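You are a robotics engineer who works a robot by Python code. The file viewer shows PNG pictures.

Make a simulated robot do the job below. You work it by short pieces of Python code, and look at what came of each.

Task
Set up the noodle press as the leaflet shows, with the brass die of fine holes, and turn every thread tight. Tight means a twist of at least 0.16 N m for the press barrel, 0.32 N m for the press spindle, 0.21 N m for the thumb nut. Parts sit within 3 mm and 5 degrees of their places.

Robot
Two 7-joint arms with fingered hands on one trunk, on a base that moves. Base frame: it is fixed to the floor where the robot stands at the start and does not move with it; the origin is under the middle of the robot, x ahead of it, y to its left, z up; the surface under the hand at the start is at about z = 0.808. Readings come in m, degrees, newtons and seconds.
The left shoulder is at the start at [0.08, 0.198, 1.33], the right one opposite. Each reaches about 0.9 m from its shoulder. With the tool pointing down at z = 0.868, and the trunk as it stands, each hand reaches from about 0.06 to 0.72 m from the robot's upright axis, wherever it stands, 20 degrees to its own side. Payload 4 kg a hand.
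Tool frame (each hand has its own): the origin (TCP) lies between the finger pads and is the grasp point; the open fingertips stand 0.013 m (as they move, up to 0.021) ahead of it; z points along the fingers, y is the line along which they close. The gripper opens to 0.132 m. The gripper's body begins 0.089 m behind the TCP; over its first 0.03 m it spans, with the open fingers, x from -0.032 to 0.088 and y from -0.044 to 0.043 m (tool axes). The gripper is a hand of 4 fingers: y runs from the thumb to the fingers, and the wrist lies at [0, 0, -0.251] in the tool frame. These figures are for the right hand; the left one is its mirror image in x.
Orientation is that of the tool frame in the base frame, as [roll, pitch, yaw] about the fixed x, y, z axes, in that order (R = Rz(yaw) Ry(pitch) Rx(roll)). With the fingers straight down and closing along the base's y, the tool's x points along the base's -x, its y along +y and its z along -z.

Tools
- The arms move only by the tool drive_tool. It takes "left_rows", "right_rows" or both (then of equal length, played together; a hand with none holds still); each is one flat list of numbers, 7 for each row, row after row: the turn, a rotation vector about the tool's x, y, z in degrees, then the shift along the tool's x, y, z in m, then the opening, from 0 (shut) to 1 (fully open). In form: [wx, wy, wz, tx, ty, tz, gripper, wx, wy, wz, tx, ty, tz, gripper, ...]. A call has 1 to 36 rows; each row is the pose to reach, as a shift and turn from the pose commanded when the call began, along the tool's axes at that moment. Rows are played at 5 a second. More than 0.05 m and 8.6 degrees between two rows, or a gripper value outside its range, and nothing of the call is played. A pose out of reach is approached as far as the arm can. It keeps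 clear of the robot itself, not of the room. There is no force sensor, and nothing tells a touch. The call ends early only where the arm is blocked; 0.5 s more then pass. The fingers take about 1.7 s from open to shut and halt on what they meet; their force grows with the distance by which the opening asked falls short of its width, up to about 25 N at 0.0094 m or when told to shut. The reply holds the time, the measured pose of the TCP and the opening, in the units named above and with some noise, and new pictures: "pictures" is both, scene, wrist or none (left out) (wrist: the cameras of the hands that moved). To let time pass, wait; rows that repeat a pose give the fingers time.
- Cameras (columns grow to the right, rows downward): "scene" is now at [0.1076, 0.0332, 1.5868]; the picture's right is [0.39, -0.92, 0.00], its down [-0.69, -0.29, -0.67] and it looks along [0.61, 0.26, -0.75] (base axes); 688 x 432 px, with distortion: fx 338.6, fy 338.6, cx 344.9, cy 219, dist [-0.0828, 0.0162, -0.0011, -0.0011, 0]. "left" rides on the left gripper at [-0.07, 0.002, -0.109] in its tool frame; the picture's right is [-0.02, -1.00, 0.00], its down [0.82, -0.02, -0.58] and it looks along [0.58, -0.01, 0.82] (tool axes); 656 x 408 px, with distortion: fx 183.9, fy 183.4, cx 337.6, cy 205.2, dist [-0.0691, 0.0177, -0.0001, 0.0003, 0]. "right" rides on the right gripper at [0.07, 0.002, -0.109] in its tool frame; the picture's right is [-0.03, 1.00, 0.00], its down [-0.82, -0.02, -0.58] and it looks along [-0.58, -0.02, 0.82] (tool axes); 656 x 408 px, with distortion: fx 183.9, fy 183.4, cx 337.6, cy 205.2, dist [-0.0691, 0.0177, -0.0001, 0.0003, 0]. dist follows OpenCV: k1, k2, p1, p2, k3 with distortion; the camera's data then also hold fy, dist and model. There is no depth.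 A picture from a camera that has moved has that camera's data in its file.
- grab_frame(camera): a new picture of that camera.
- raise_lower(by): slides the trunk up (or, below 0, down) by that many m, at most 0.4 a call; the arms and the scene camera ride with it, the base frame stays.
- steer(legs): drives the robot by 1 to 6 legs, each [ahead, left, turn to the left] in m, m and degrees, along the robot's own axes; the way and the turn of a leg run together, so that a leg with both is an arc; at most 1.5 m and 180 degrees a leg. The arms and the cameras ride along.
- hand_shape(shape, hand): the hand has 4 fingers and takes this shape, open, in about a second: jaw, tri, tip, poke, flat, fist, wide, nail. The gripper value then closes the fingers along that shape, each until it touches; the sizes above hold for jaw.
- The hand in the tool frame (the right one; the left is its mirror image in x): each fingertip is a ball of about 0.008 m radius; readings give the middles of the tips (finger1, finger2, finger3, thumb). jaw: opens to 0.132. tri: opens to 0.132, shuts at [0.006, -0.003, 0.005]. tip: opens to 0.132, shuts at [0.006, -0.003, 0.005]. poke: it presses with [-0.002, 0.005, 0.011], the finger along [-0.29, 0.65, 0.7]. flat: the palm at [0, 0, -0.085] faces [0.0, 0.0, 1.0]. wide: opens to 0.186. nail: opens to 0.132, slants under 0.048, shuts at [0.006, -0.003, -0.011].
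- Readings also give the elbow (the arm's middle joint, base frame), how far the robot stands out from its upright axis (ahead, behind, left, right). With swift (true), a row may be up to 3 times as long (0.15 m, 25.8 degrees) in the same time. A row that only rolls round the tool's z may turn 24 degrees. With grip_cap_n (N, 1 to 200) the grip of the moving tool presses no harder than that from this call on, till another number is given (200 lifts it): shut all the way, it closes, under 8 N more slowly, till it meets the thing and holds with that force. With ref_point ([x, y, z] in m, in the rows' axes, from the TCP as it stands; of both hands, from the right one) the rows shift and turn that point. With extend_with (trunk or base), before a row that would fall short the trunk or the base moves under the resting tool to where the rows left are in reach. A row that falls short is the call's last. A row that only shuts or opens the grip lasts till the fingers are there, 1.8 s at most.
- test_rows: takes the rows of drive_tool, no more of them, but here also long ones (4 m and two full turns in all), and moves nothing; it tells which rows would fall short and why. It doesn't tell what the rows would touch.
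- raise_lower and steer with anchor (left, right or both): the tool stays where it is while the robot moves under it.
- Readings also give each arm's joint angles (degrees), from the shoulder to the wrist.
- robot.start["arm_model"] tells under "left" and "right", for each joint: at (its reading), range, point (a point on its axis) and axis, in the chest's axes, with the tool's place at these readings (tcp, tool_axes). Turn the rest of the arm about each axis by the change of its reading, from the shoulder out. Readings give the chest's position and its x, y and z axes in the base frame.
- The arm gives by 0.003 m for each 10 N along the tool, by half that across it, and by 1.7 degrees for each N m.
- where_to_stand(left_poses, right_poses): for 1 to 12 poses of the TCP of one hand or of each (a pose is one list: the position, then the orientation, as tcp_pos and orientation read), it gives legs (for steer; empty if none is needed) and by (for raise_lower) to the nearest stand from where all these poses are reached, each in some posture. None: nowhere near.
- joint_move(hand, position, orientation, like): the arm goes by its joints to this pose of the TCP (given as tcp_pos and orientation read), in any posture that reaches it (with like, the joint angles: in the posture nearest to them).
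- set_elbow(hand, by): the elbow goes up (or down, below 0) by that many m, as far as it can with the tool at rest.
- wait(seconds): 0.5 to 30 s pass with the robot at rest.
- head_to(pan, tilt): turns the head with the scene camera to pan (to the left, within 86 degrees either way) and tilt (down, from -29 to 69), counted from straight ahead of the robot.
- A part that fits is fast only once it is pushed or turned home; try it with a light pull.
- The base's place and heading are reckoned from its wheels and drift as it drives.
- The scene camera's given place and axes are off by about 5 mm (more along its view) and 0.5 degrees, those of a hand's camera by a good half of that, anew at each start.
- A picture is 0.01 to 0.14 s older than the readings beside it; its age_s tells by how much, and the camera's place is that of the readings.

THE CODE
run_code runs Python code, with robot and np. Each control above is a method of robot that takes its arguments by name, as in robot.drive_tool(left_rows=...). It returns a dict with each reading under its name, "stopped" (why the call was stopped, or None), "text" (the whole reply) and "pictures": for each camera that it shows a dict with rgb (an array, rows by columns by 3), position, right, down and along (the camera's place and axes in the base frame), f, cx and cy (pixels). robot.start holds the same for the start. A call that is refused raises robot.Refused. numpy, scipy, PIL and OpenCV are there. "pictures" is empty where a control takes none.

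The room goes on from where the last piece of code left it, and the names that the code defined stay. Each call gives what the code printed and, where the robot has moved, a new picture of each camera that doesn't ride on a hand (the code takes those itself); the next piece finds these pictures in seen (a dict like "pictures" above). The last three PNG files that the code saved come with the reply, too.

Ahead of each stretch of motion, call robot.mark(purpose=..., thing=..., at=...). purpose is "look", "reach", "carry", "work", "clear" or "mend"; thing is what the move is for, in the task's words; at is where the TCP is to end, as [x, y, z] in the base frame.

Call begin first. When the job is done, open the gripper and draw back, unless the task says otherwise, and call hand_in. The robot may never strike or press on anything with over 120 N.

Request:
begin()

```text
The code runs in /workdir/runs/start0.
time_s: 0.0
left_tcp_pos: [0.3868, 0.364, 0.9862]
left_orientation: [179.8, -0.1, 180.0]
left_gripper_width: 0.1319
left_shape: jaw
left_fingertips: [[-0.0179, 0.0752, 0.0048], [0.0186, 0.0743, 0.0055], [0.0171, -0.0747, 0.005], [-0.0177, -0.0741, 0.0049]]
left_joint angles: [28.5, -38.5, 95.2, 59.4, 67.6, -156.8, 129.1]
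left_elbow: [0.1307, 0.2232, 1.137]
right_tcp_pos: [0.521, -0.0188, 0.9862]
right_orientation: [-180.0, -0.1, -180.0]
right_gripper_width: 0.1321
right_shape: jaw
right_fingertips: [[0.0178, 0.0746, 0.0048], [-0.0182, 0.0748, 0.0046], [-0.018, -0.0745, 0.0045], [0.0187, -0.0731, 0.0049]]
right_joint angles: [-22.1, 6.9, 58.8, 52.4, 105.7, 164.0, 37.8]
right_elbow: [0.2508, -0.1284, 1.13]
trunk travel left (down, up): [-0.739, 0.101]
robot x, y, heading: [0.0002, -0.0003, 0.3]
stands out: [0.583, 0.275, 0.447, 0.285]
chest position: [0.0027, 0.0016, 1.33]
chest axes: [[1.0, 0.0, -0.0019], [0.0, 1.0, -0.0008], [0.0019, 0.0008, 1.0]]
head pan, tilt: [23.2, 48.1]
at 0 s; pictures: scene
```

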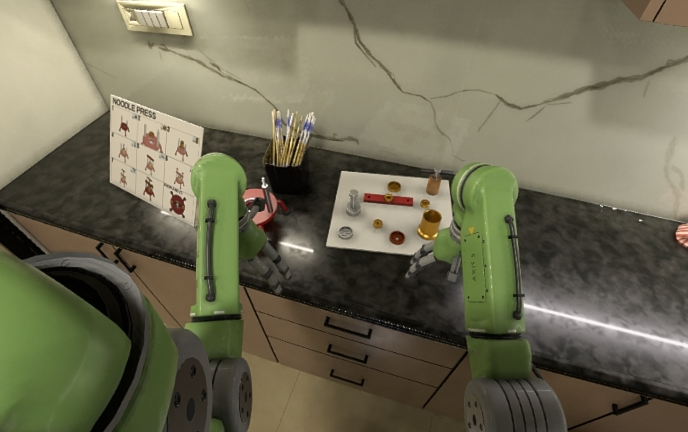

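```python
from PIL import Image
import cv2
print(robot.start.keys())
print(robot.start['arm_model'])
def save(p,name,scale=2,crop=None):
    im=Image.fromarray(p['rgb'])
    if crop: im=im.crop(crop)
    im=im.resize((int(im.width*scale),int(im.height*scale)),Image.LANCZOS)
    im.save(name)
P={}
for c in ['scene','left','right']:
    r=robot.grab_frame(camera=c)
    p=r['pictures'][c]; P[c]=p
    print(c,{k:v for k,v in p.items() if k!='rgb'})
save(P['left'],'l.png');save(P['right'],'r.png');save(P['scene'],'s.png',3,(90,80,490,300))
```

```text
dict_keys(['stopped', 'text', 'time_s', 'left_tcp_pos', 'left_orientation', 'left_gripper_width', 'left_shape', 'left_fingertips', 'left_joint angles', 'left_elbow', 'right_tcp_pos', 'right_orientation', 'right_gripper_width', 'right_shape', 'right_fingertips', 'right_joint angles', 'right_elbow', 'trunk travel left (down, up)', 'robot x, y, heading', 'stands out', 'chest position', 'chest axes', 'head pan, tilt', 'pictures', 'arm_model'])
{'left': {'at': [28.51, -38.46, 95.23, 59.42, 67.6, -156.76, 129.07], 'range': [[-107.0, 107.0], [-66.0, 124.0], [-26.0, 95.0], [2.0, 147.0], [-164.0, 164.0], [-164.0, 164.0], [-172.0, 172.0]], 'point': [[0.0773, 0.1964, 0.1005], [0.0774, 0.1965, 0.0004], [-0.0141, 0.1467, -0.1313], [0.1268, 0.2232, -0.1928], [0.2178, 0.2726, -0.1819], [0.3812, 0.3614, -0.0899], [0.3815, 0.3616, -0.1599]], 'axis': [[-0.0019, -0.0008, 1.0], [0.4773, -0.8787, 0.0002], [0.4773, -0.8787, 0.0002], [0.4773, -0.8787, 0.0002], [-0.7877, -0.428, -0.4432], [-0.5483, -0.6733, 0.496], [-0.0041, -0.0029, 1.0]], 'slides': [False, False, False, False, False, False, False], 'tcp': [0.3822, 0.3621, -0.3412], 'tool_axes': [[-1.0, 0.0008, -0.004], [0.0008, 1.0, 0.0028], [0.0041, 0.0029, -1.0]]}, 'right': {'at': [-22.07, 6.85, 58.83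, 52.43, 105.7, 163.97, 37.78], 'range': [[-107.0, 107.0], [-66.0, 124.0], [-26.0, 95.0], [2.0, 147.0], [-164.0, 164.0], [-164.0, 164.0], [-172.0, 172.0]], 'point': [[0.0773, -0.1987, 0.1002], [0.0774, -0.1986, 0.0001], [0.0963, -0.1909, -0.1666], [0.252, -0.1278, -0.2025], [0.3475, -0.0891, -0.1881], [0.5169, -0.0204, -0.0899], [0.5171, -0.0204, -0.1599]], 'axis': [[0.0019, 0.0008, -1.0], [0.3757, -0.9267, 0.0], [0.3757, -0.9267, 0.0], [0.3757, -0.9267, 0.0], [0.8165, 0.331, 0.4731], [0.6858, 0.5309, -0.4978], [0.0029, 0.0008, -1.0]], 'slides': [False, False, False, False, False, False, False], 'tcp': [0.5176, -0.0202, -0.3413], 'tool_axes': [[-1.0, -0.0001, -0.0029], [-0.0001, 1.0, 0.0008], [0.0029, 0.0008, -1.0]]}}
scene {'position': array([0.1076, 0.0332, 1.5868]), 'right': array([ 0.3937, -0.9192,  0.    ]), 'down': array([-0.6859, -0.2938, -0.6658]), 'along': array([ 0.612 ,  0.2622, -0.7461]), 'f': 338.6, 'cx': 344.9, 'cy': 219.0, 'fy': 338.6, 'dist': array([-0.0828,  0.0162, -0.0011, -0.0011,  0.    ]), 'model': 'radial', 'age_s': 0.099}
left {'position': array([0.4548, 0.3667, 1.0962]), 'right': array([ 0.0244, -0.9997, -0.0019]), 'down': array([-0.8159, -0.021 ,  0.5778]), 'along': array([-0.5776, -0.0125, -0.8162]), 'f': 183.9, 'cx': 337.6, 'cy': 205.2, 'fy': 183.4, 'dist': array([-0.0691,  0.0177, -0.0001,  0.0003,  0.    ]), 'model': 'radial', 'age_s': 0.078}
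right {'position': array([ 0.4516, -0.0178,  1.0964]), 'right': array([ 0.0239,  0.9997, -0.0017]), 'down': array([ 0.8165, -0.0185,  0.577 ]), 'along': array([ 0.5768, -0.0153, -0.8167]), 'f': 183.9, 'cx': 337.6, 'cy': 205.2, 'fy': 183.4, 'dist': array([-0.0691,  0.0177, -0.0001,  0.0003,  0.    ]), 'model': 'radial', 'age_s': 0.084}
at 0 s; pictures: l.png, r.png, s.png
```

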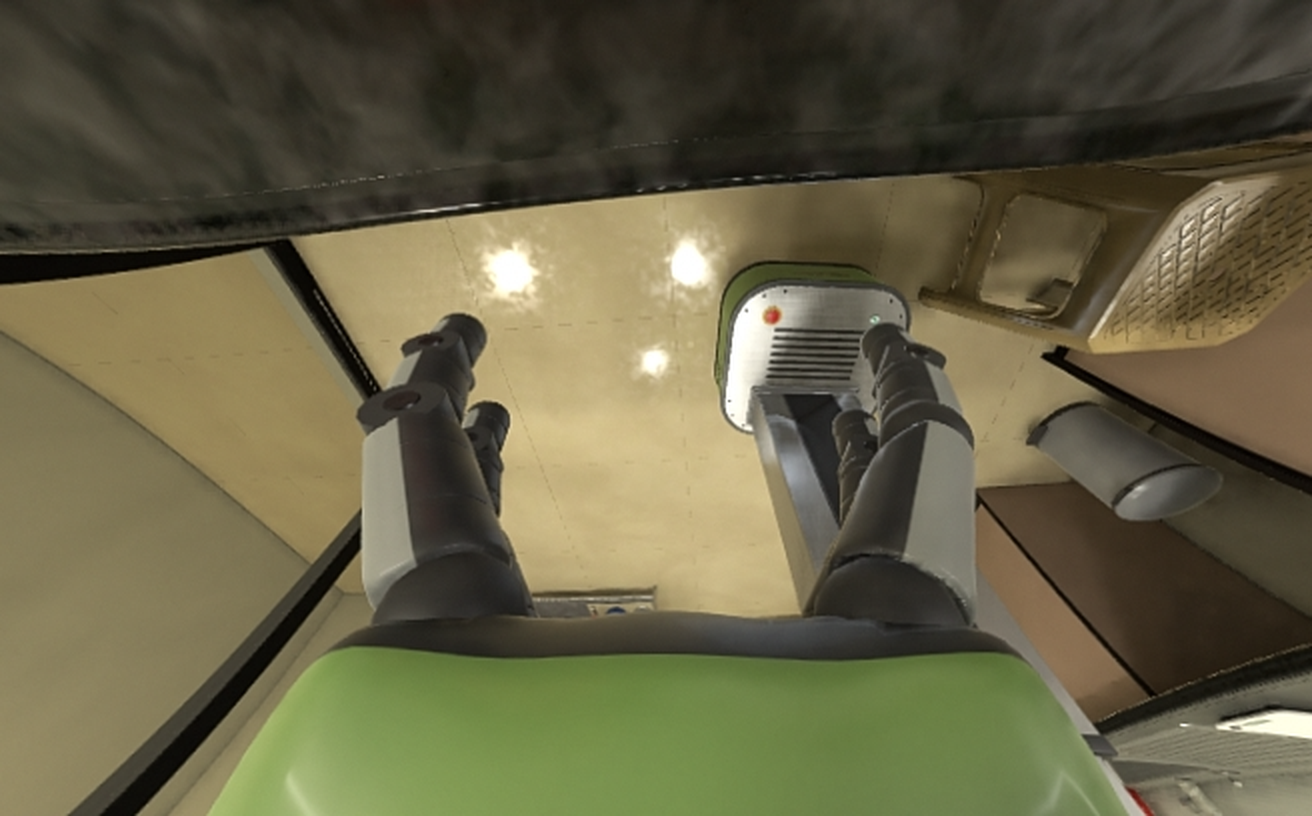

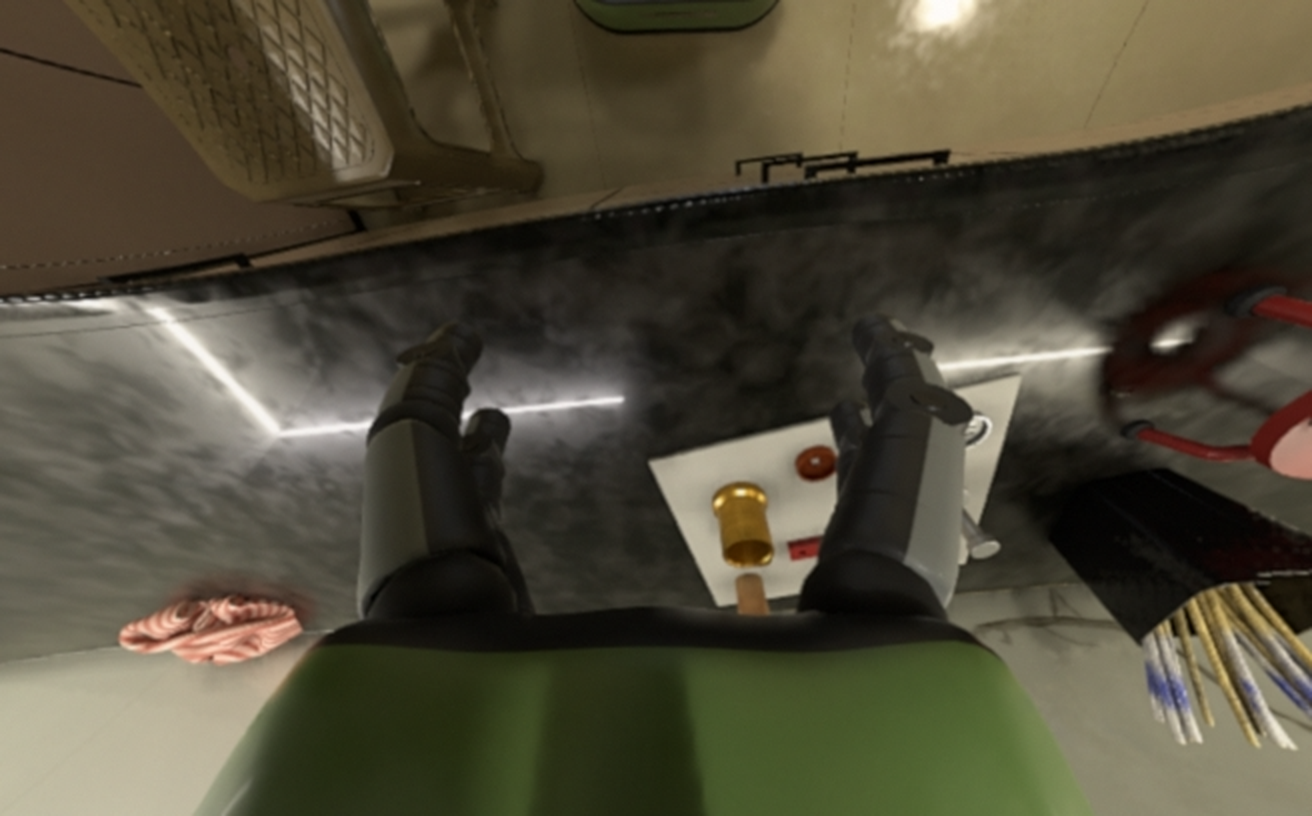

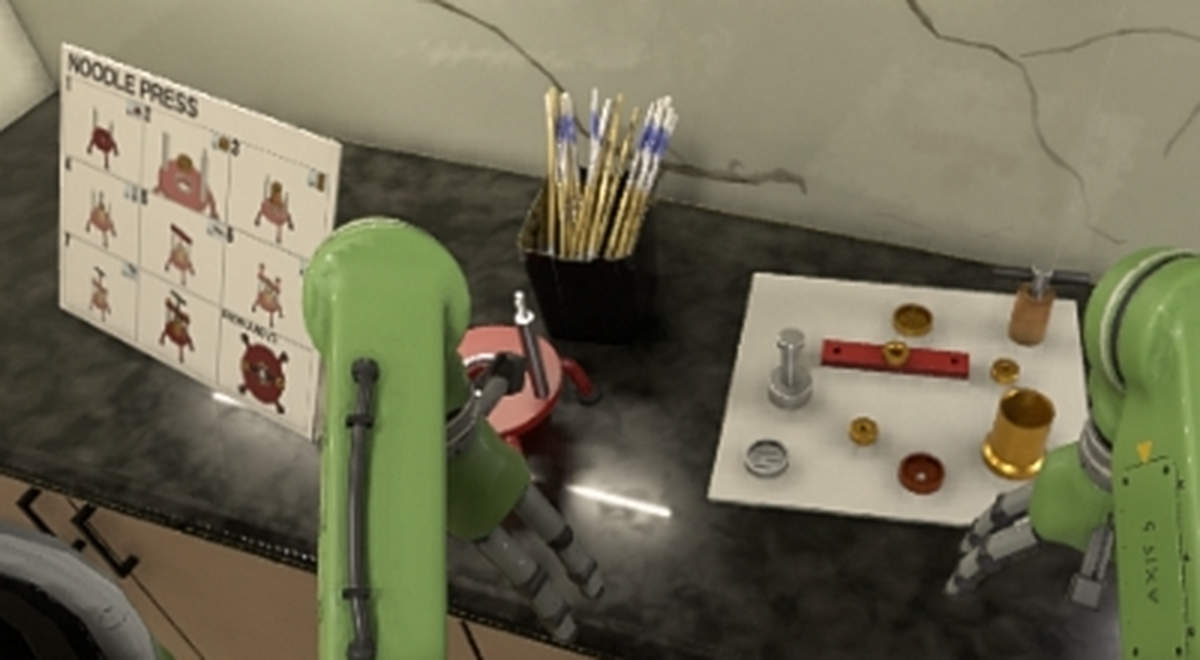

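```python
from scipy.spatial.transform import Rotation as Rot
np.set_printoptions(precision=4,suppress=True,linewidth=150)
def Kof(p): return np.array([[p['f'],0,p['cx']],[0,p.get('fy',p['f']),p['cy']],[0,0,1.]])
def Rof(p): return np.stack([p['right'],p['down'],p['along']],1)
def ray(p,u,v):
    n=cv2.undistortPointsIter(np.array([[[u,v]]],float),Kof(p),np.array(p['dist'],float),None,None,(3,100,1e-10))[0,0]
    d=Rof(p)@np.array([n[0],n[1],1]); return d/np.linalg.norm(d)
def onz(p,u,v,z):
    d=ray(p,u,v); o=np.array(p['position']); return o+d*(z-o[2])/d[2]
def proj(p,X):
    X=np.atleast_2d(np.array(X,float)); c=(X-p['position'])@Rof(p)
    uv,_=cv2.projectPoints(c,np.zeros(3),np.zeros(3),Kof(p),np.array(p['dist'],float))
    return uv[:,0,:].squeeze()
def tri(obs):
    A=np.zeros((3,3));b=np.zeros(3)
    for p,u,v in obs:
        d=ray(p,u,v);M=np.eye(3)-np.outer(d,d);A+=M;b+=M@p['position']
    X=np.linalg.solve(A,b)
    return X,[proj(p,X)-[u,v] for p,u,v in obs]
def avg(cam,n=8):
    ps=[robot.grab_frame(camera=cam)['pictures'][cam] for i in range(n)]
    p=dict(ps[-1]); p['rgb']=np.clip(np.mean([q['rgb'].astype(float) for q in ps],0)+.5,0,255).astype(np.uint8)
    for k in ['position','right','down','along']: p[k]=np.mean([q[k] for q in ps],0)
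    return p
S0=avg('scene',12)
s=S0
for n,(u,v) in dict(tray1=(341,171),tray2=(326.5,246),tray3=(449,180),leafL=(110,182),leafR=(195,227),steel=(345.5,233),red=(397,238),brass=(394,187),barrel=(429,233),piston=(353,210),nut1=(378,224),nut2=(425,204),edge1=(250,284),edge2=(460,343),edge3=(600,381),wall1=(210,128),wall2=(440,167),stand=(255,205),brush=(289,193)).items():
    print(n,onz(s,u,v,0.81))
save(S0,'a.png',8,(100,85,215,235));save(S0,'b.png',8,(320,160,470,260))
```

```text
tray1 [0.9478 0.4081 0.81  ]
tray2 [0.6284 0.3138 0.81  ]
tray3 [1.053  0.0459 0.81  ]
leafL [0.5776 1.1417 0.81  ]
leafR [0.5341 0.7141 0.81  ]
steel [0.6943 0.2826 0.81  ]
red [0.7363 0.1361 0.81  ]
brass [0.9426 0.211  0.81  ]
barrel [0.792  0.0535 0.81  ]
piston [0.7898 0.2977 0.81  ]
nut1 [0.7656 0.2057 0.81  ]
nut2 [0.9057 0.0946 0.81  ]
edge1 [0.4339 0.4461 0.81  ]
edge2 [ 0.4914 -0.0977  0.81  ]
edge3 [ 0.5204 -0.4169  0.81  ]
wall1 [0.9886 1.0175 0.81  ]
wall2 [1.11   0.0901 0.81  ]
stand [0.6865 0.595  0.81  ]
brush [0.7779 0.5215 0.81  ]
at 0 s; pictures: a.png, b.png
```

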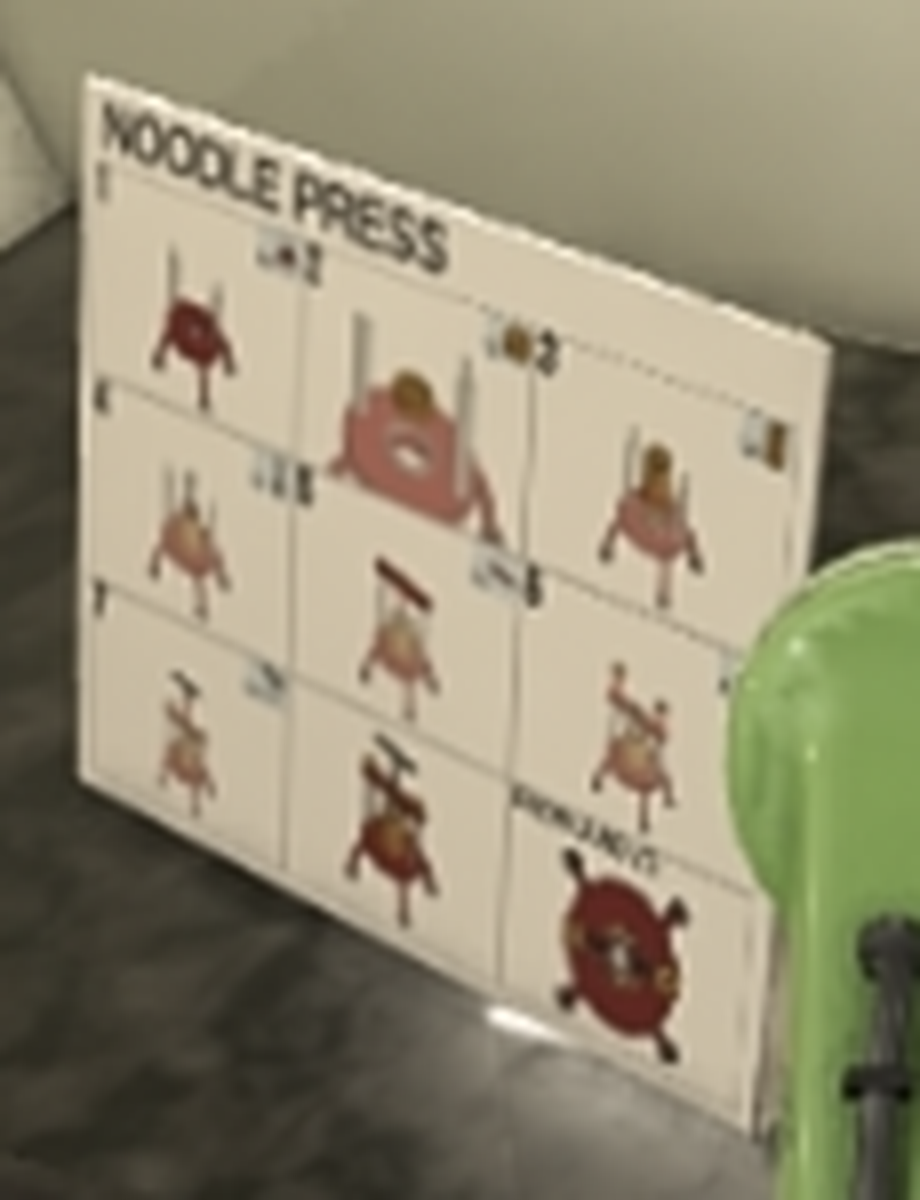

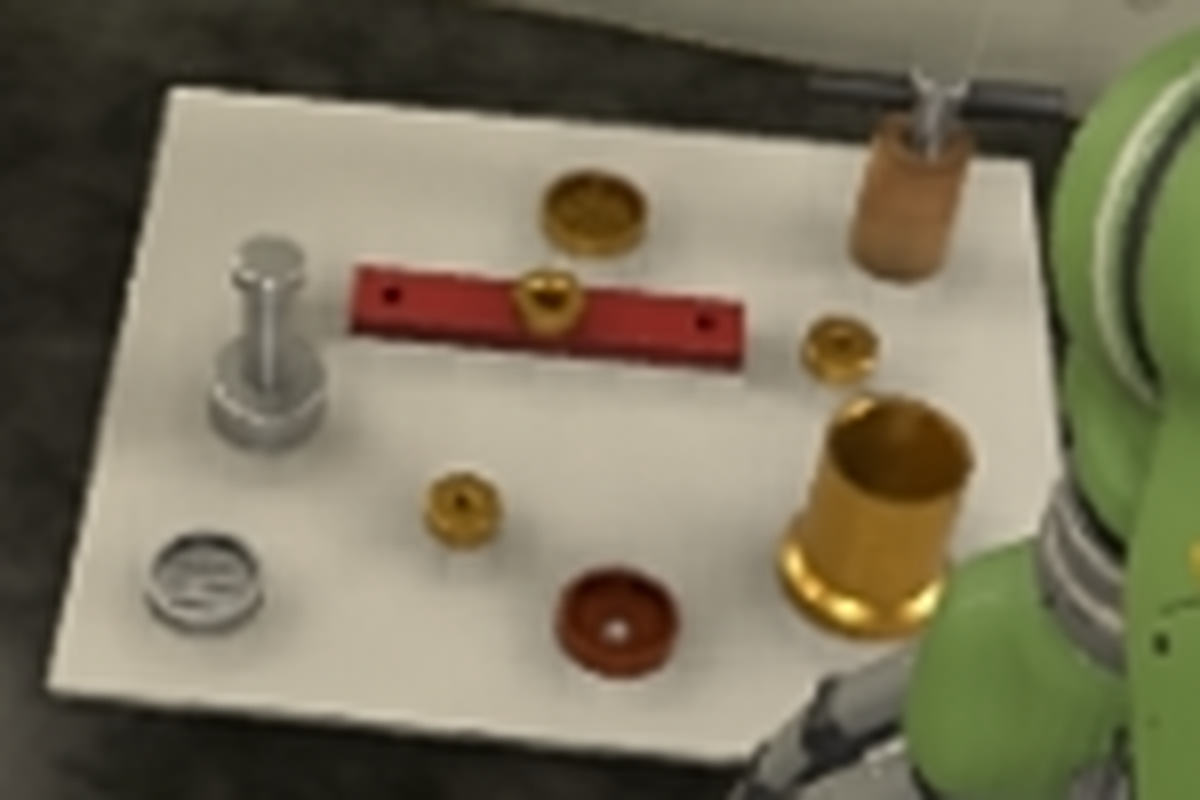

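```python
R0=avg('right',10);L0=avg('left',10)
def grid(p,name,crop,scale,step=10,gain=1.0,gamma=1.0,marks=None):
    from PIL import ImageDraw
    a=p['rgb'].astype(float)/255
    a=np.clip((a*gain)**gamma,0,1)
    im=Image.fromarray((a*255).astype(np.uint8)).crop(crop)
    im=im.resize((int(im.width*scale),int(im.height*scale)),Image.BICUBIC)
    d=ImageDraw.Draw(im)
    for u in range((crop[0]//step+1)*step,crop[2],step):
        x=(u+.5-crop[0])*scale; d.line([(x,0),(x,8)],fill=(0,255,255)); d.text((x+2,8),str(u),fill=(0,255,255))
    for v in range((crop[1]//step+1)*step,crop[3],step):
        y=(v+.5-crop[1])*scale; d.line([(0,y),(8,y)],fill=(0,255,255)); d.text((10,y-5),str(v),fill=(0,255,255))
    if marks is not None:
        for (u,v) in np.atleast_2d(marks):
            x=(u+.5-crop[0])*scale;y=(v+.5-crop[1])*scale
            d.ellipse([x-1.5,y-1.5,x+1.5,y+1.5],fill=(0,255,0))
    im.save(name)
grid(S0,'a.png',(220,100,330,260),7,gamma=.7)
grid(R0,'b.png',(310,110,656,380),4,20,gamma=.7)
grid(L0,'c.png',(330,70,520,320),4,20)
```

```text
at 0 s; pictures: a.png, b.png, c.png
```

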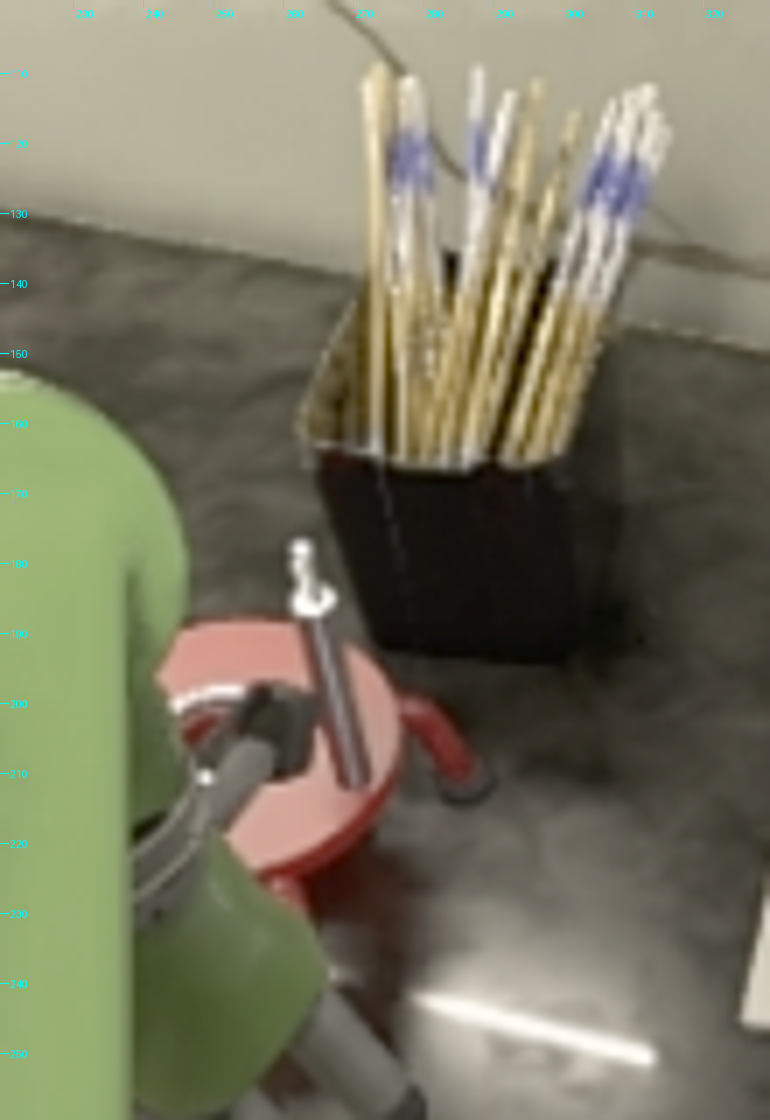

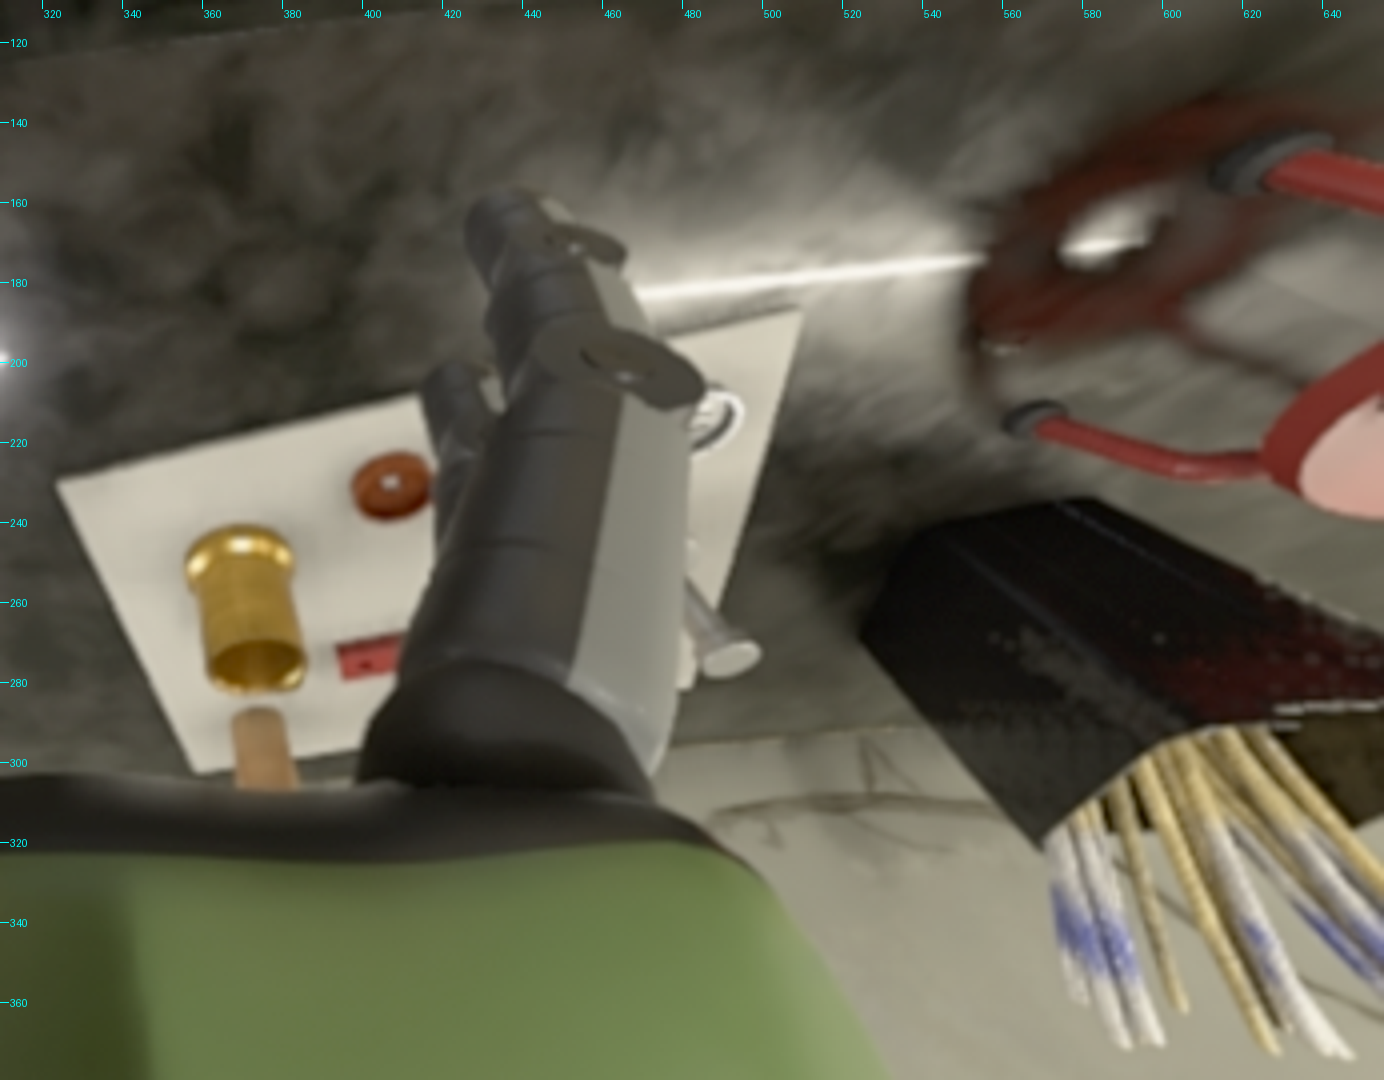

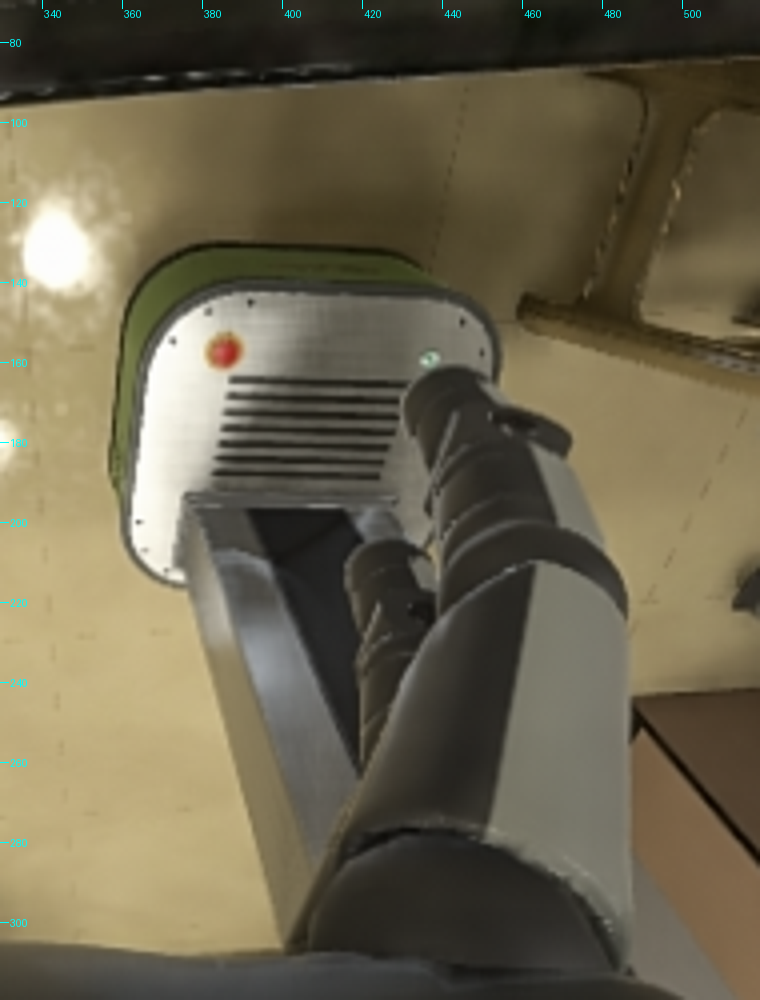

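```python
print('foot',tri([(S0,284.5,211),(R0,568,214)]))
print('tray corner',tri([(S0,326,246),(R0,510,186)]))
print('tray far right',tri([(S0,448.7,179.8),(R0,358.5,302.5)]))
print('piston top',tri([(S0,353.3,192),(R0,492,273.5)]))
print('barrel top',tri([(S0,432,215.5),(R0,373.3,276)]))
print('red die',tri([(S0,396.7,238),(R0,407,229.5)]))
print('bridge hole',tri([(S0,407.8,199.8),(R0,400.7,275.3)]))
print('foot2',onz(R0,627,150,.815))
for z in (0.0,0.03,0.1): print('base',z,onz(L0,400,130,z),onz(L0,358,170,z),onz(L0,365,139,z),onz(R0,340,16,z),onz(R0,290,2,z),onz(R0,388,2,z))
for u,v in [(100,123),(200,108),(330,95),(500,85)]: print('edge',onz(L0,u,v,.808),onz(L0,u,v,.77))
for u,v in [(270,400),(300,372),(420,407)]: print('cab',onz(S0,u,v,0.1),onz(S0,u,v,0.))
print('chair',onz(L0,461,147,0),onz(R0,268,86,0))
for z in (0.87,0.88,0.89,0.90): print('post',z,onz(S0,269,211,z))
```

```text
foot (array([0.7132, 0.5069, 0.7863]), [array([-0.5373,  1.2963]), array([0.0111, 1.9861])])
tray corner (array([0.6322, 0.3192, 0.7944]), [array([-0.4254,  1.681 ]), array([0.3208, 2.5426])])
tray far right (array([1.0964, 0.0435, 0.7765]), [array([ 1.2121, -0.0477]), array([ 1.1582, -0.3947])])
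piston top (array([0.7978, 0.3033, 0.8759]), [array([-0.6483,  0.7188]), array([-0.4704,  1.2894])])
barrel top (array([0.8347, 0.0585, 0.8433]), [array([ 0.813 , -0.2402]), array([ 0.8797, -0.6016])])
red die (array([0.7647, 0.1432, 0.7686]), [array([-0.7285,  1.0222]), array([-0.413 ,  1.5261])])
bridge hole (array([0.931 , 0.1555, 0.7817]), [array([-0.0503, -0.0044]), array([-0.0357,  0.0313])])
foot2 [0.5519 0.4451 0.815 ]
base 0.0 [0.2183 0.0049 0.    ] [-0.0389  0.2253  0.    ] [0.1598 0.201  0.    ] [ 0.2122 -0.0039  0.    ] [ 0.1622 -0.2154  0.    ] [0.1725 0.2005 0.    ]
base 0.03 [0.2247 0.0148 0.03  ] [-0.0254  0.2291  0.03  ] [0.1679 0.2055 0.03  ] [ 0.2188 -0.0043  0.03  ] [ 0.1702 -0.21    0.03  ] [0.1801 0.1945 0.03  ]
base 0.1 [0.2398 0.0379 0.1   ] [0.0062 0.2382 0.1   ] [0.1867 0.2161 0.1   ] [ 0.2341 -0.0051  0.1   ] [ 0.1886 -0.1974  0.1   ] [0.198  0.1806 0.1   ]
edge [0.3968 0.7321 0.808 ] [0.3892 0.7803 0.77  ]
edge [0.4188 0.5661 0.808 ] [0.414  0.5923 0.77  ]
edge [0.436  0.3772 0.808 ] [0.4335 0.3786 0.77  ]
edge [0.4582 0.1455 0.808 ] [0.4587 0.1163 0.77  ]
cab [0.3015 0.4466 0.1   ] [0.3145 0.4744 0.    ]
cab [0.4504 0.3874 0.1   ] [0.4735 0.4112 0.    ]
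cab [ 0.5149 -0.1211  0.1   ] [ 0.5423 -0.1315  0.    ]
chair [ 0.1363 -0.395   0.    ] [ 0.4673 -0.3776  0.    ]
post 0.87 [0.6373 0.5003 0.87  ]
post 0.88 [0.6299 0.4938 0.88  ]
post 0.89 [0.6225 0.4872 0.89  ]
post 0.9 [0.6151 0.4807 0.9   ]
at 0 s; pictures: none, as the robot has not moved
```

```python
grid(S0,'a.png',(230,270,480,432),5,gamma=.8)
grid(R0,'b.png',(260,0,520,130),5,10,gamma=.7)
AM=robot.start['arm_model']
def fk(side,q,full=False):
    m=AM[side]; R=np.eye(3); t=np.zeros(3); pts=[];axs=[]
    for i in range(7):
        p=np.array(m['point'][i]);a=np.array(m['axis'][i]);a=a/np.linalg.norm(a)
        pts.append(R@p+t);axs.append(R@a)
        Ri=Rot.from_rotvec(a*np.radians(q[i]-m['at'][i])).as_matrix()
        t=t+R@(p-Ri@p);R=R@Ri
    P=R@np.array(m['tcp'])+t; Q=R@np.array(m['tool_axes']).T
    return (P,Q,np.array(pts),np.array(axs)) if full else (P,Q)
for side in ['left','right']:
    print(fk(side,robot.start[side+'_joint angles']))
    best=0
    for q3 in range(-26,20,2):
        for q4 in range(2,40,2):
            _,_,pts,_=fk(side,[0,60,q3,q4,0,0,0],True); d=np.linalg.norm(pts[5]-pts[1])
            if d>best: best=d;bq=(q3,q4)
    print(best,bq)
```

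```text
(array([ 0.3818,  0.362 , -0.3418]), array([[-1.    ,  0.0008,  0.0023],
       [ 0.0008,  1.    ,  0.0025],
       [-0.0022,  0.0024, -1.    ]]))
0.6468821784566311 (-12, 18)
(array([ 0.5176, -0.0198, -0.3413]), array([[-1.    , -0.    ,  0.0025],
       [-0.    ,  1.    ,  0.0011],
       [-0.0025,  0.0011, -1.    ]]))
0.6469515955060109 (-12, 18)
at 0 s; pictures: a.png, b.png
```

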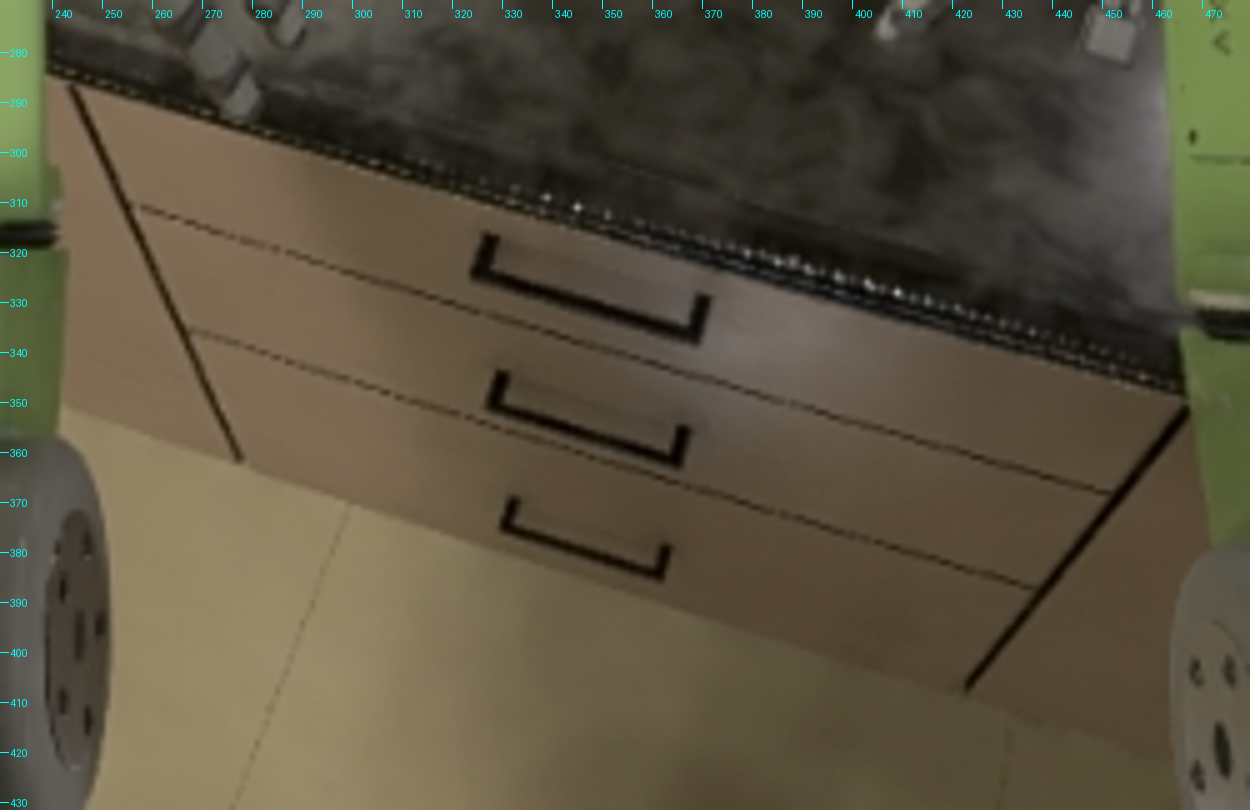

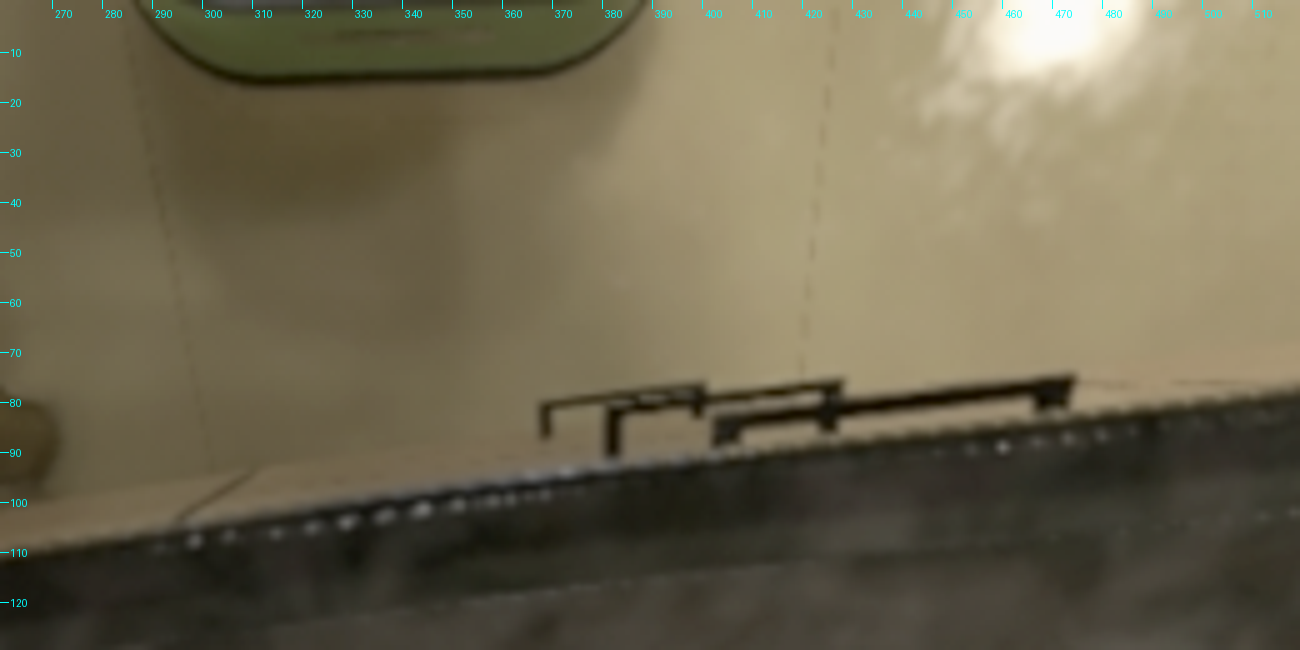

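```python
for a,b in [((368.5,337.5),(403,83)),((324.5,324),(474,75.5)),((365,362),(381.5,81)),((327.5,351),(428,76)),((361.5,385),(368,80.3)),((330,375),(400,76.5))]:
    print(tri([(S0,*a),(R0,*b)]))
from scipy.optimize import least_squares
def Rdown(yaw):
    # tool pointing down; yaw = heading of tool's -x axis (0 -> as at start)
    return Rot.from_euler('z',yaw,degrees=True).as_matrix()@np.diag([-1.,1,-1])
def ik(side,P,R,chest,heading,q0=None,n=8,seed=0):
    Rc=Rot.from_euler('z',heading,degrees=True).as_matrix()
    p=Rc.T@(np.array(P)-chest);Q=Rc.T@R
    rg=np.array(AM[side]['range']);rs=np.random.RandomState(seed);best=None
    for k in range(n):
        x0=np.clip(np.array(q0 if q0 is not None else AM[side]['at'],float)+(0 if k==0 else rs.randn(7)*50),rg[:,0]+1,rg[:,1]-1)
        def f(q):
            a,b=fk(side,q);return np.r_[(a-p)*1000,Rot.from_matrix(b@Q.T).as_rotvec()*300,(q-x0)*1e-3]
        s=least_squares(f,x0,bounds=(rg[:,0],rg[:,1]),max_nfev=80)
        e=np.linalg.norm(s.fun[:6])
        if best is None or e<best[0]: best=(e,s.x)
        if e<.5:break
    return best
T=dict(die=(0.945,0.21,0.815),barrel=(0.80,0.055,0.86),piston=(0.79,0.30,0.88),bridge=(0.90,0.21,0.815),nut1=(0.766,0.206,.815),nut2=(0.905,0.095,.815),spindle=(1.0,0.08,0.92),stand=(0.62,0.55,0.9),top=(0.62,0.55,1.17))
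for bx,by,h in [(0.14,0.22,45),(0.15,0.17,45),(0.15,0.17,55),(.15,.2,35)]:
    c,s_=np.cos(np.radians(h)),np.sin(np.radians(h))
    sh=np.array([bx+0.08*c+0.198*s_,by+0.08*s_-0.198*c]);shl=np.array([bx+0.08*c-0.198*s_,by+0.08*s_+0.198*c])
    print(bx,by,h,sh,{k:round(float(np.linalg.norm(np.array(v[:2])-sh)),3) for k,v in T.items()},np.linalg.norm(shl-[.62,.55]))
```

```text
(array([0.4626, 0.1103, 0.6968]), [array([1.9215, 2.577 ]), array([3.8312, 2.3745])])
(array([0.4506, 0.239 , 0.6965]), [array([0.8034, 2.3204]), array([2.3472, 2.7087])])
(array([0.4603, 0.1085, 0.5088]), [array([2.1177, 2.1987]), array([3.1109, 1.3443])])
(array([0.4494, 0.2365, 0.4954]), [array([1.1154, 2.0311]), array([2.0553, 1.6318])])
(array([0.4593, 0.1078, 0.2569]), [array([2.179 , 1.9149]), array([2.5504, 0.8012])])
(array([0.449 , 0.234 , 0.2404]), [array([1.6465, 2.1801]), array([2.2406, 1.2441])])
0.14 0.22 45 [0.3366 0.1366] {'die': 0.613, 'barrel': 0.471, 'piston': 0.482, 'bridge': 0.568, 'nut1': 0.435, 'nut2': 0.57, 'spindle': 0.666, 'stand': 0.501, 'top': 0.501} 0.579020814790543
0.15 0.17 45 [0.3466 0.0866] {'die': 0.611, 'barrel': 0.455, 'piston': 0.492, 'bridge': 0.567, 'nut1': 0.436, 'nut2': 0.558, 'spindle': 0.653, 'stand': 0.538, 'top': 0.538} 0.5830426772030657
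0.15 0.17 55 [0.3581 0.122 ] {'die': 0.593, 'barrel': 0.447, 'piston': 0.467, 'bridge': 0.549, 'nut1': 0.416, 'nut2': 0.548, 'spindle': 0.643, 'stand': 0.502, 'top': 0.502} 0.6197704446281642
0.15 0.2 35 [0.3291 0.0837] {'die': 0.629, 'barrel': 0.472, 'piston': 0.509, 'bridge': 0.585, 'nut1': 0.454, 'nut2': 0.576, 'spindle': 0.671, 'stand': 0.55, 'top': 0.55} 0.5371248074973001
at 0 s; pictures: none, as the robot has not moved
```

```python
from scipy.spatial.transform import Slerp
def Rm(o): return Rot.from_euler('xyz',o,degrees=True).as_matrix()
def eul(R): return Rot.from_matrix(R).as_euler('xyz',degrees=True)
CMD={};LAST={'r':robot.start}
def meas(side,r=None):
    r=r or LAST['r']; return np.array(r[side+'_tcp_pos']),Rm(r[side+'_orientation'])
def sync(side,g=None):
    P_,R_=meas(side); CMD[side]=[P_,R_,CMD[side][2] if g is None else g]
sync('left',1.);sync('right',1.)
def path(side,wps,v=0.04,w=7.5,ease=True):
    """wps: list of (P,R,g); returns dense list of poses (one a row)"""
    cur=CMD[side]; K=[(np.array(cur[0]),cur[1],cur[2])]
    for a in wps:
        K.append((np.array(a[0],float) if a[0] is not None else K[-1][0], a[1] if a[1] is not None else K[-1][1], a[2] if a[2] is not None else K[-1][2]))
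    L=[]
    for i,(a,b) in enumerate(zip(K[:-1],K[1:])):
        vv=wps[i][3] if len(wps[i])>3 else v
        rv=Rot.from_matrix(a[1].T@b[1]).as_rotvec(degrees=True)
        roll=np.linalg.norm(rv[:2])<1e-3 and np.linalg.norm(b[0]-a[0])<1e-6
        L.append(max(np.linalg.norm(b[0]-a[0])/vv,np.linalg.norm(rv)/(20 if roll else w),abs(b[2]-a[2])/.15,1e-3))
    out=[]
    for (a,b,l) in zip(K[:-1],K[1:],L):
        n=max(1,int(np.ceil(l-1e-6))); rv=Rot.from_matrix(a[1].T@b[1]).as_rotvec()
        for k in range(1,n+1):
            t=k/n; out.append((a[0]+(b[0]-a[0])*t,a[1]@Rot.from_rotvec(rv*t).as_matrix(),a[2]+(b[2]-a[2])*t))
    return out
def rows(side,ps):
    P0,R0_,_=CMD[side];o=[]
    for P_,R_,g in ps:
        o+=list(Rot.from_matrix(R0_.T@R_).as_rotvec(degrees=True))+list(R0_.T@(P_-P0))+[float(np.clip(g,0,1))]
    return [float(x) for x in o]
def show(r,sides=('left','right')):
    for s in sides: print(s,np.array(r[s+'_tcp_pos']),r[s+'_orientation'],'w',r[s+'_gripper_width'],'q',r[s+'_joint angles'],'elb',r[s+'_elbow'])
    print('t',r['time_s'],'stopped',r['stopped'],'chest',r['chest position'],'base',r['robot x, y, heading'])
def play(left=None,right=None,test=False,quiet=False,**kw):
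    D={k:list(v) for k,v in (('left',left),('right',right)) if v is not None}
    n=max(len(v) for v in D.values())
    for v in D.values(): v+= [v[-1]]*(n-len(v))
    if test:
        r=robot.test_rows(**{k+'_rows':rows(k,v[:36]) for k,v in D.items()}); print(r['text']); return r
    for i in range(0,n,36):
        r=robot.drive_tool(**{k+'_rows':rows(k,v[i:i+36]) for k,v in D.items()},**kw)
        LAST['r']=r
        for k,v in D.items(): CMD[k]=list(v[i:i+36][-1])
        if r['stopped']:
            print('STOPPED',r['text'])
            for k in D: sync(k)
            break
    if not quiet: show(r,D.keys())
    return r
ps=path('right',[((0.645,0.03,1.0),Rdown(12),1)])
play(right=ps,test=True)
```

```text
every row is in reach
right fingertips at the last pose, as now bent (base frame): [[0.611, 0.098, 0.996], [0.647, 0.105, 0.996], [0.677, -0.039, 0.996], [0.642, -0.047, 0.996]]
at 0 s; pictures: scene
```

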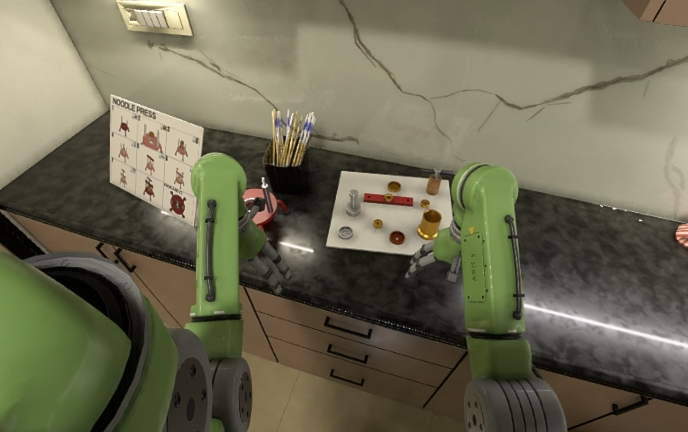

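```python
robot.mark(purpose='reach',thing='brass die of fine holes',at=[0.645,0.03,1.0])
r=play(right=ps)
R1=avg('right',8);S1=avg('scene',6);rd1=r
r=robot.steer(legs=[[0,0,44.7],[0.243,0.039,0]],anchor='right');LAST['r']=r
print(r['text'])
sync('left');sync('right')
grid(R1,'a.png',(250,130,600,330),4,20)
```

```text
right [0.6463 0.03   1.0005] [-179.8, 0.0, -168.2] w 0.1321 q [-22.0, 51.1, 20.9, 33.2, 130.9, 132.8, 51.1] elb [0.3617, -0.0845, 1.2102]
t 2.0 stopped None chest [0.0029, 0.0015, 1.3312] base [0.0002, -0.0003, 0.3]
time_s: 12.2
left_tcp_pos: [0.0899, 0.6471, 0.9873]
left_orientation: [179.9, 0.1, -134.1]
left_gripper_width: 0.1319
left_shape: jaw
left_fingertips: [[-0.0179, 0.0752, 0.0048], [0.0186, 0.0743, 0.0055], [0.0171, -0.0747, 0.005], [-0.0177, -0.0741, 0.0049]]
left_joint angles: [28.5, -38.2, 95.0, 59.3, 67.5, -156.6, 129.0]
left_elbow: [0.0108, 0.3695, 1.1358]
right_tcp_pos: [0.6433, 0.0341, 1.0011]
right_orientation: [179.9, 0.0, -167.4]
right_gripper_width: 0.1321
right_shape: jaw
right_fingertips: [[0.0178, 0.0746, 0.0048], [-0.0182, 0.0748, 0.0046], [-0.018, -0.0745, 0.0045], [0.0187, -0.0731, 0.0049]]
right_joint angles: [46.8, -32.2, 94.7, 55.2, 107.2, 162.5, 3.8]
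right_elbow: [0.358, 0.0338, 1.1463]
trunk travel left (down, up): [-0.741, 0.099]
robot x, y, heading: [0.081, 0.1182, 45.7]
stands out: [0.48, 0.275, 0.446, 0.546]
chest position: [0.0841, 0.1184, 1.3301]
chest axes: [[0.6947, 0.7193, -0.0005], [-0.7193, 0.6947, 0.0003], [0.0006, 0.0002, 1.0]]
head pan, tilt: [23.2, 48.1]
cut short: leg 2
at 12 s; pictures: scene, a.png
```

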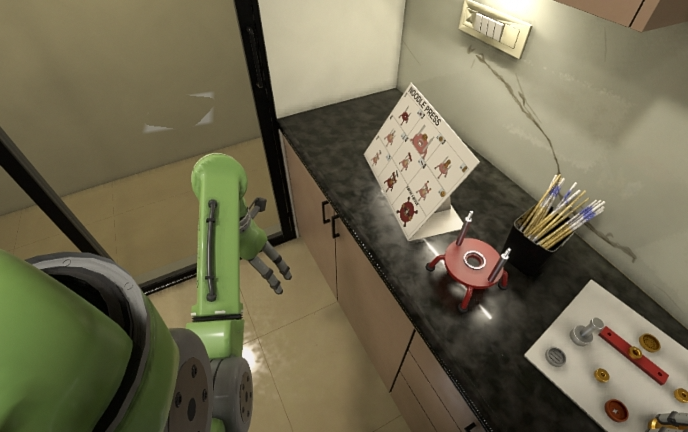

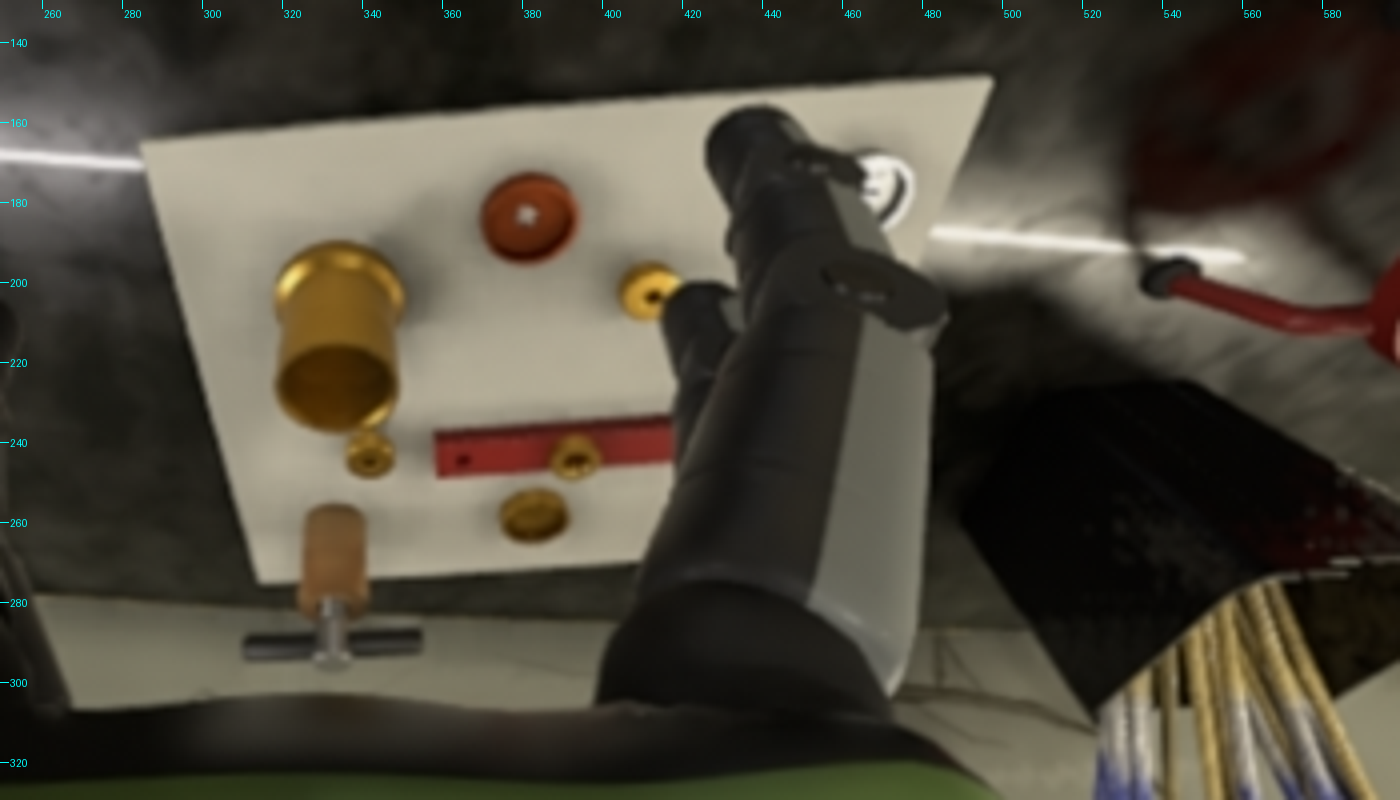

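```python
S2=avg('scene',8)
robot.mark(purpose='reach',thing='brass die of fine holes',at=[0.707,0.116,1.0])
r=robot.steer(legs=[[0.103,0.011,0]]);LAST['r']=r
show(r)
r=robot.head_to(pan=-10,tilt=52);LAST['r']=r
sync('left');sync('right')
S3=avg('scene',12);R3=avg('right',8);rd3=r
print({k:v for k,v in S3.items() if k!='rgb'})
save(S3,'a.png',2)
```

```text
left [0.154  0.7312 0.9865] [179.8, -0.1, -134.0] w 0.1319 q [28.5, -38.2, 95.0, 59.3, 67.5, -156.7, 129.0] elb [0.0768, 0.4497, 1.1386]
right [0.7093 0.1198 1.0006] [179.9, -0.1, -167.3] w 0.1321 q [46.8, -32.2, 94.7, 55.2, 107.2, 162.5, 3.8] elb [0.4212, 0.1221, 1.1433]
t 14.1 stopped None chest [0.1493, 0.2044, 1.3311] base [0.1463, 0.2041, 46.0]
{'position': array([0.2314, 0.2686, 1.5825]), 'right': array([ 0.5893, -0.8079,  0.    ]), 'down': array([-0.6379, -0.4652, -0.6137]), 'along': array([ 0.4959,  0.3616, -0.7895]), 'f': 338.6, 'cx': 344.9, 'cy': 219.0, 'fy': 338.6, 'dist': array([-0.0828,  0.0162, -0.0011, -0.0011,  0.    ]), 'model': 'radial', 'age_s': 0.094}
at 15 s; pictures: scene, a.png
```

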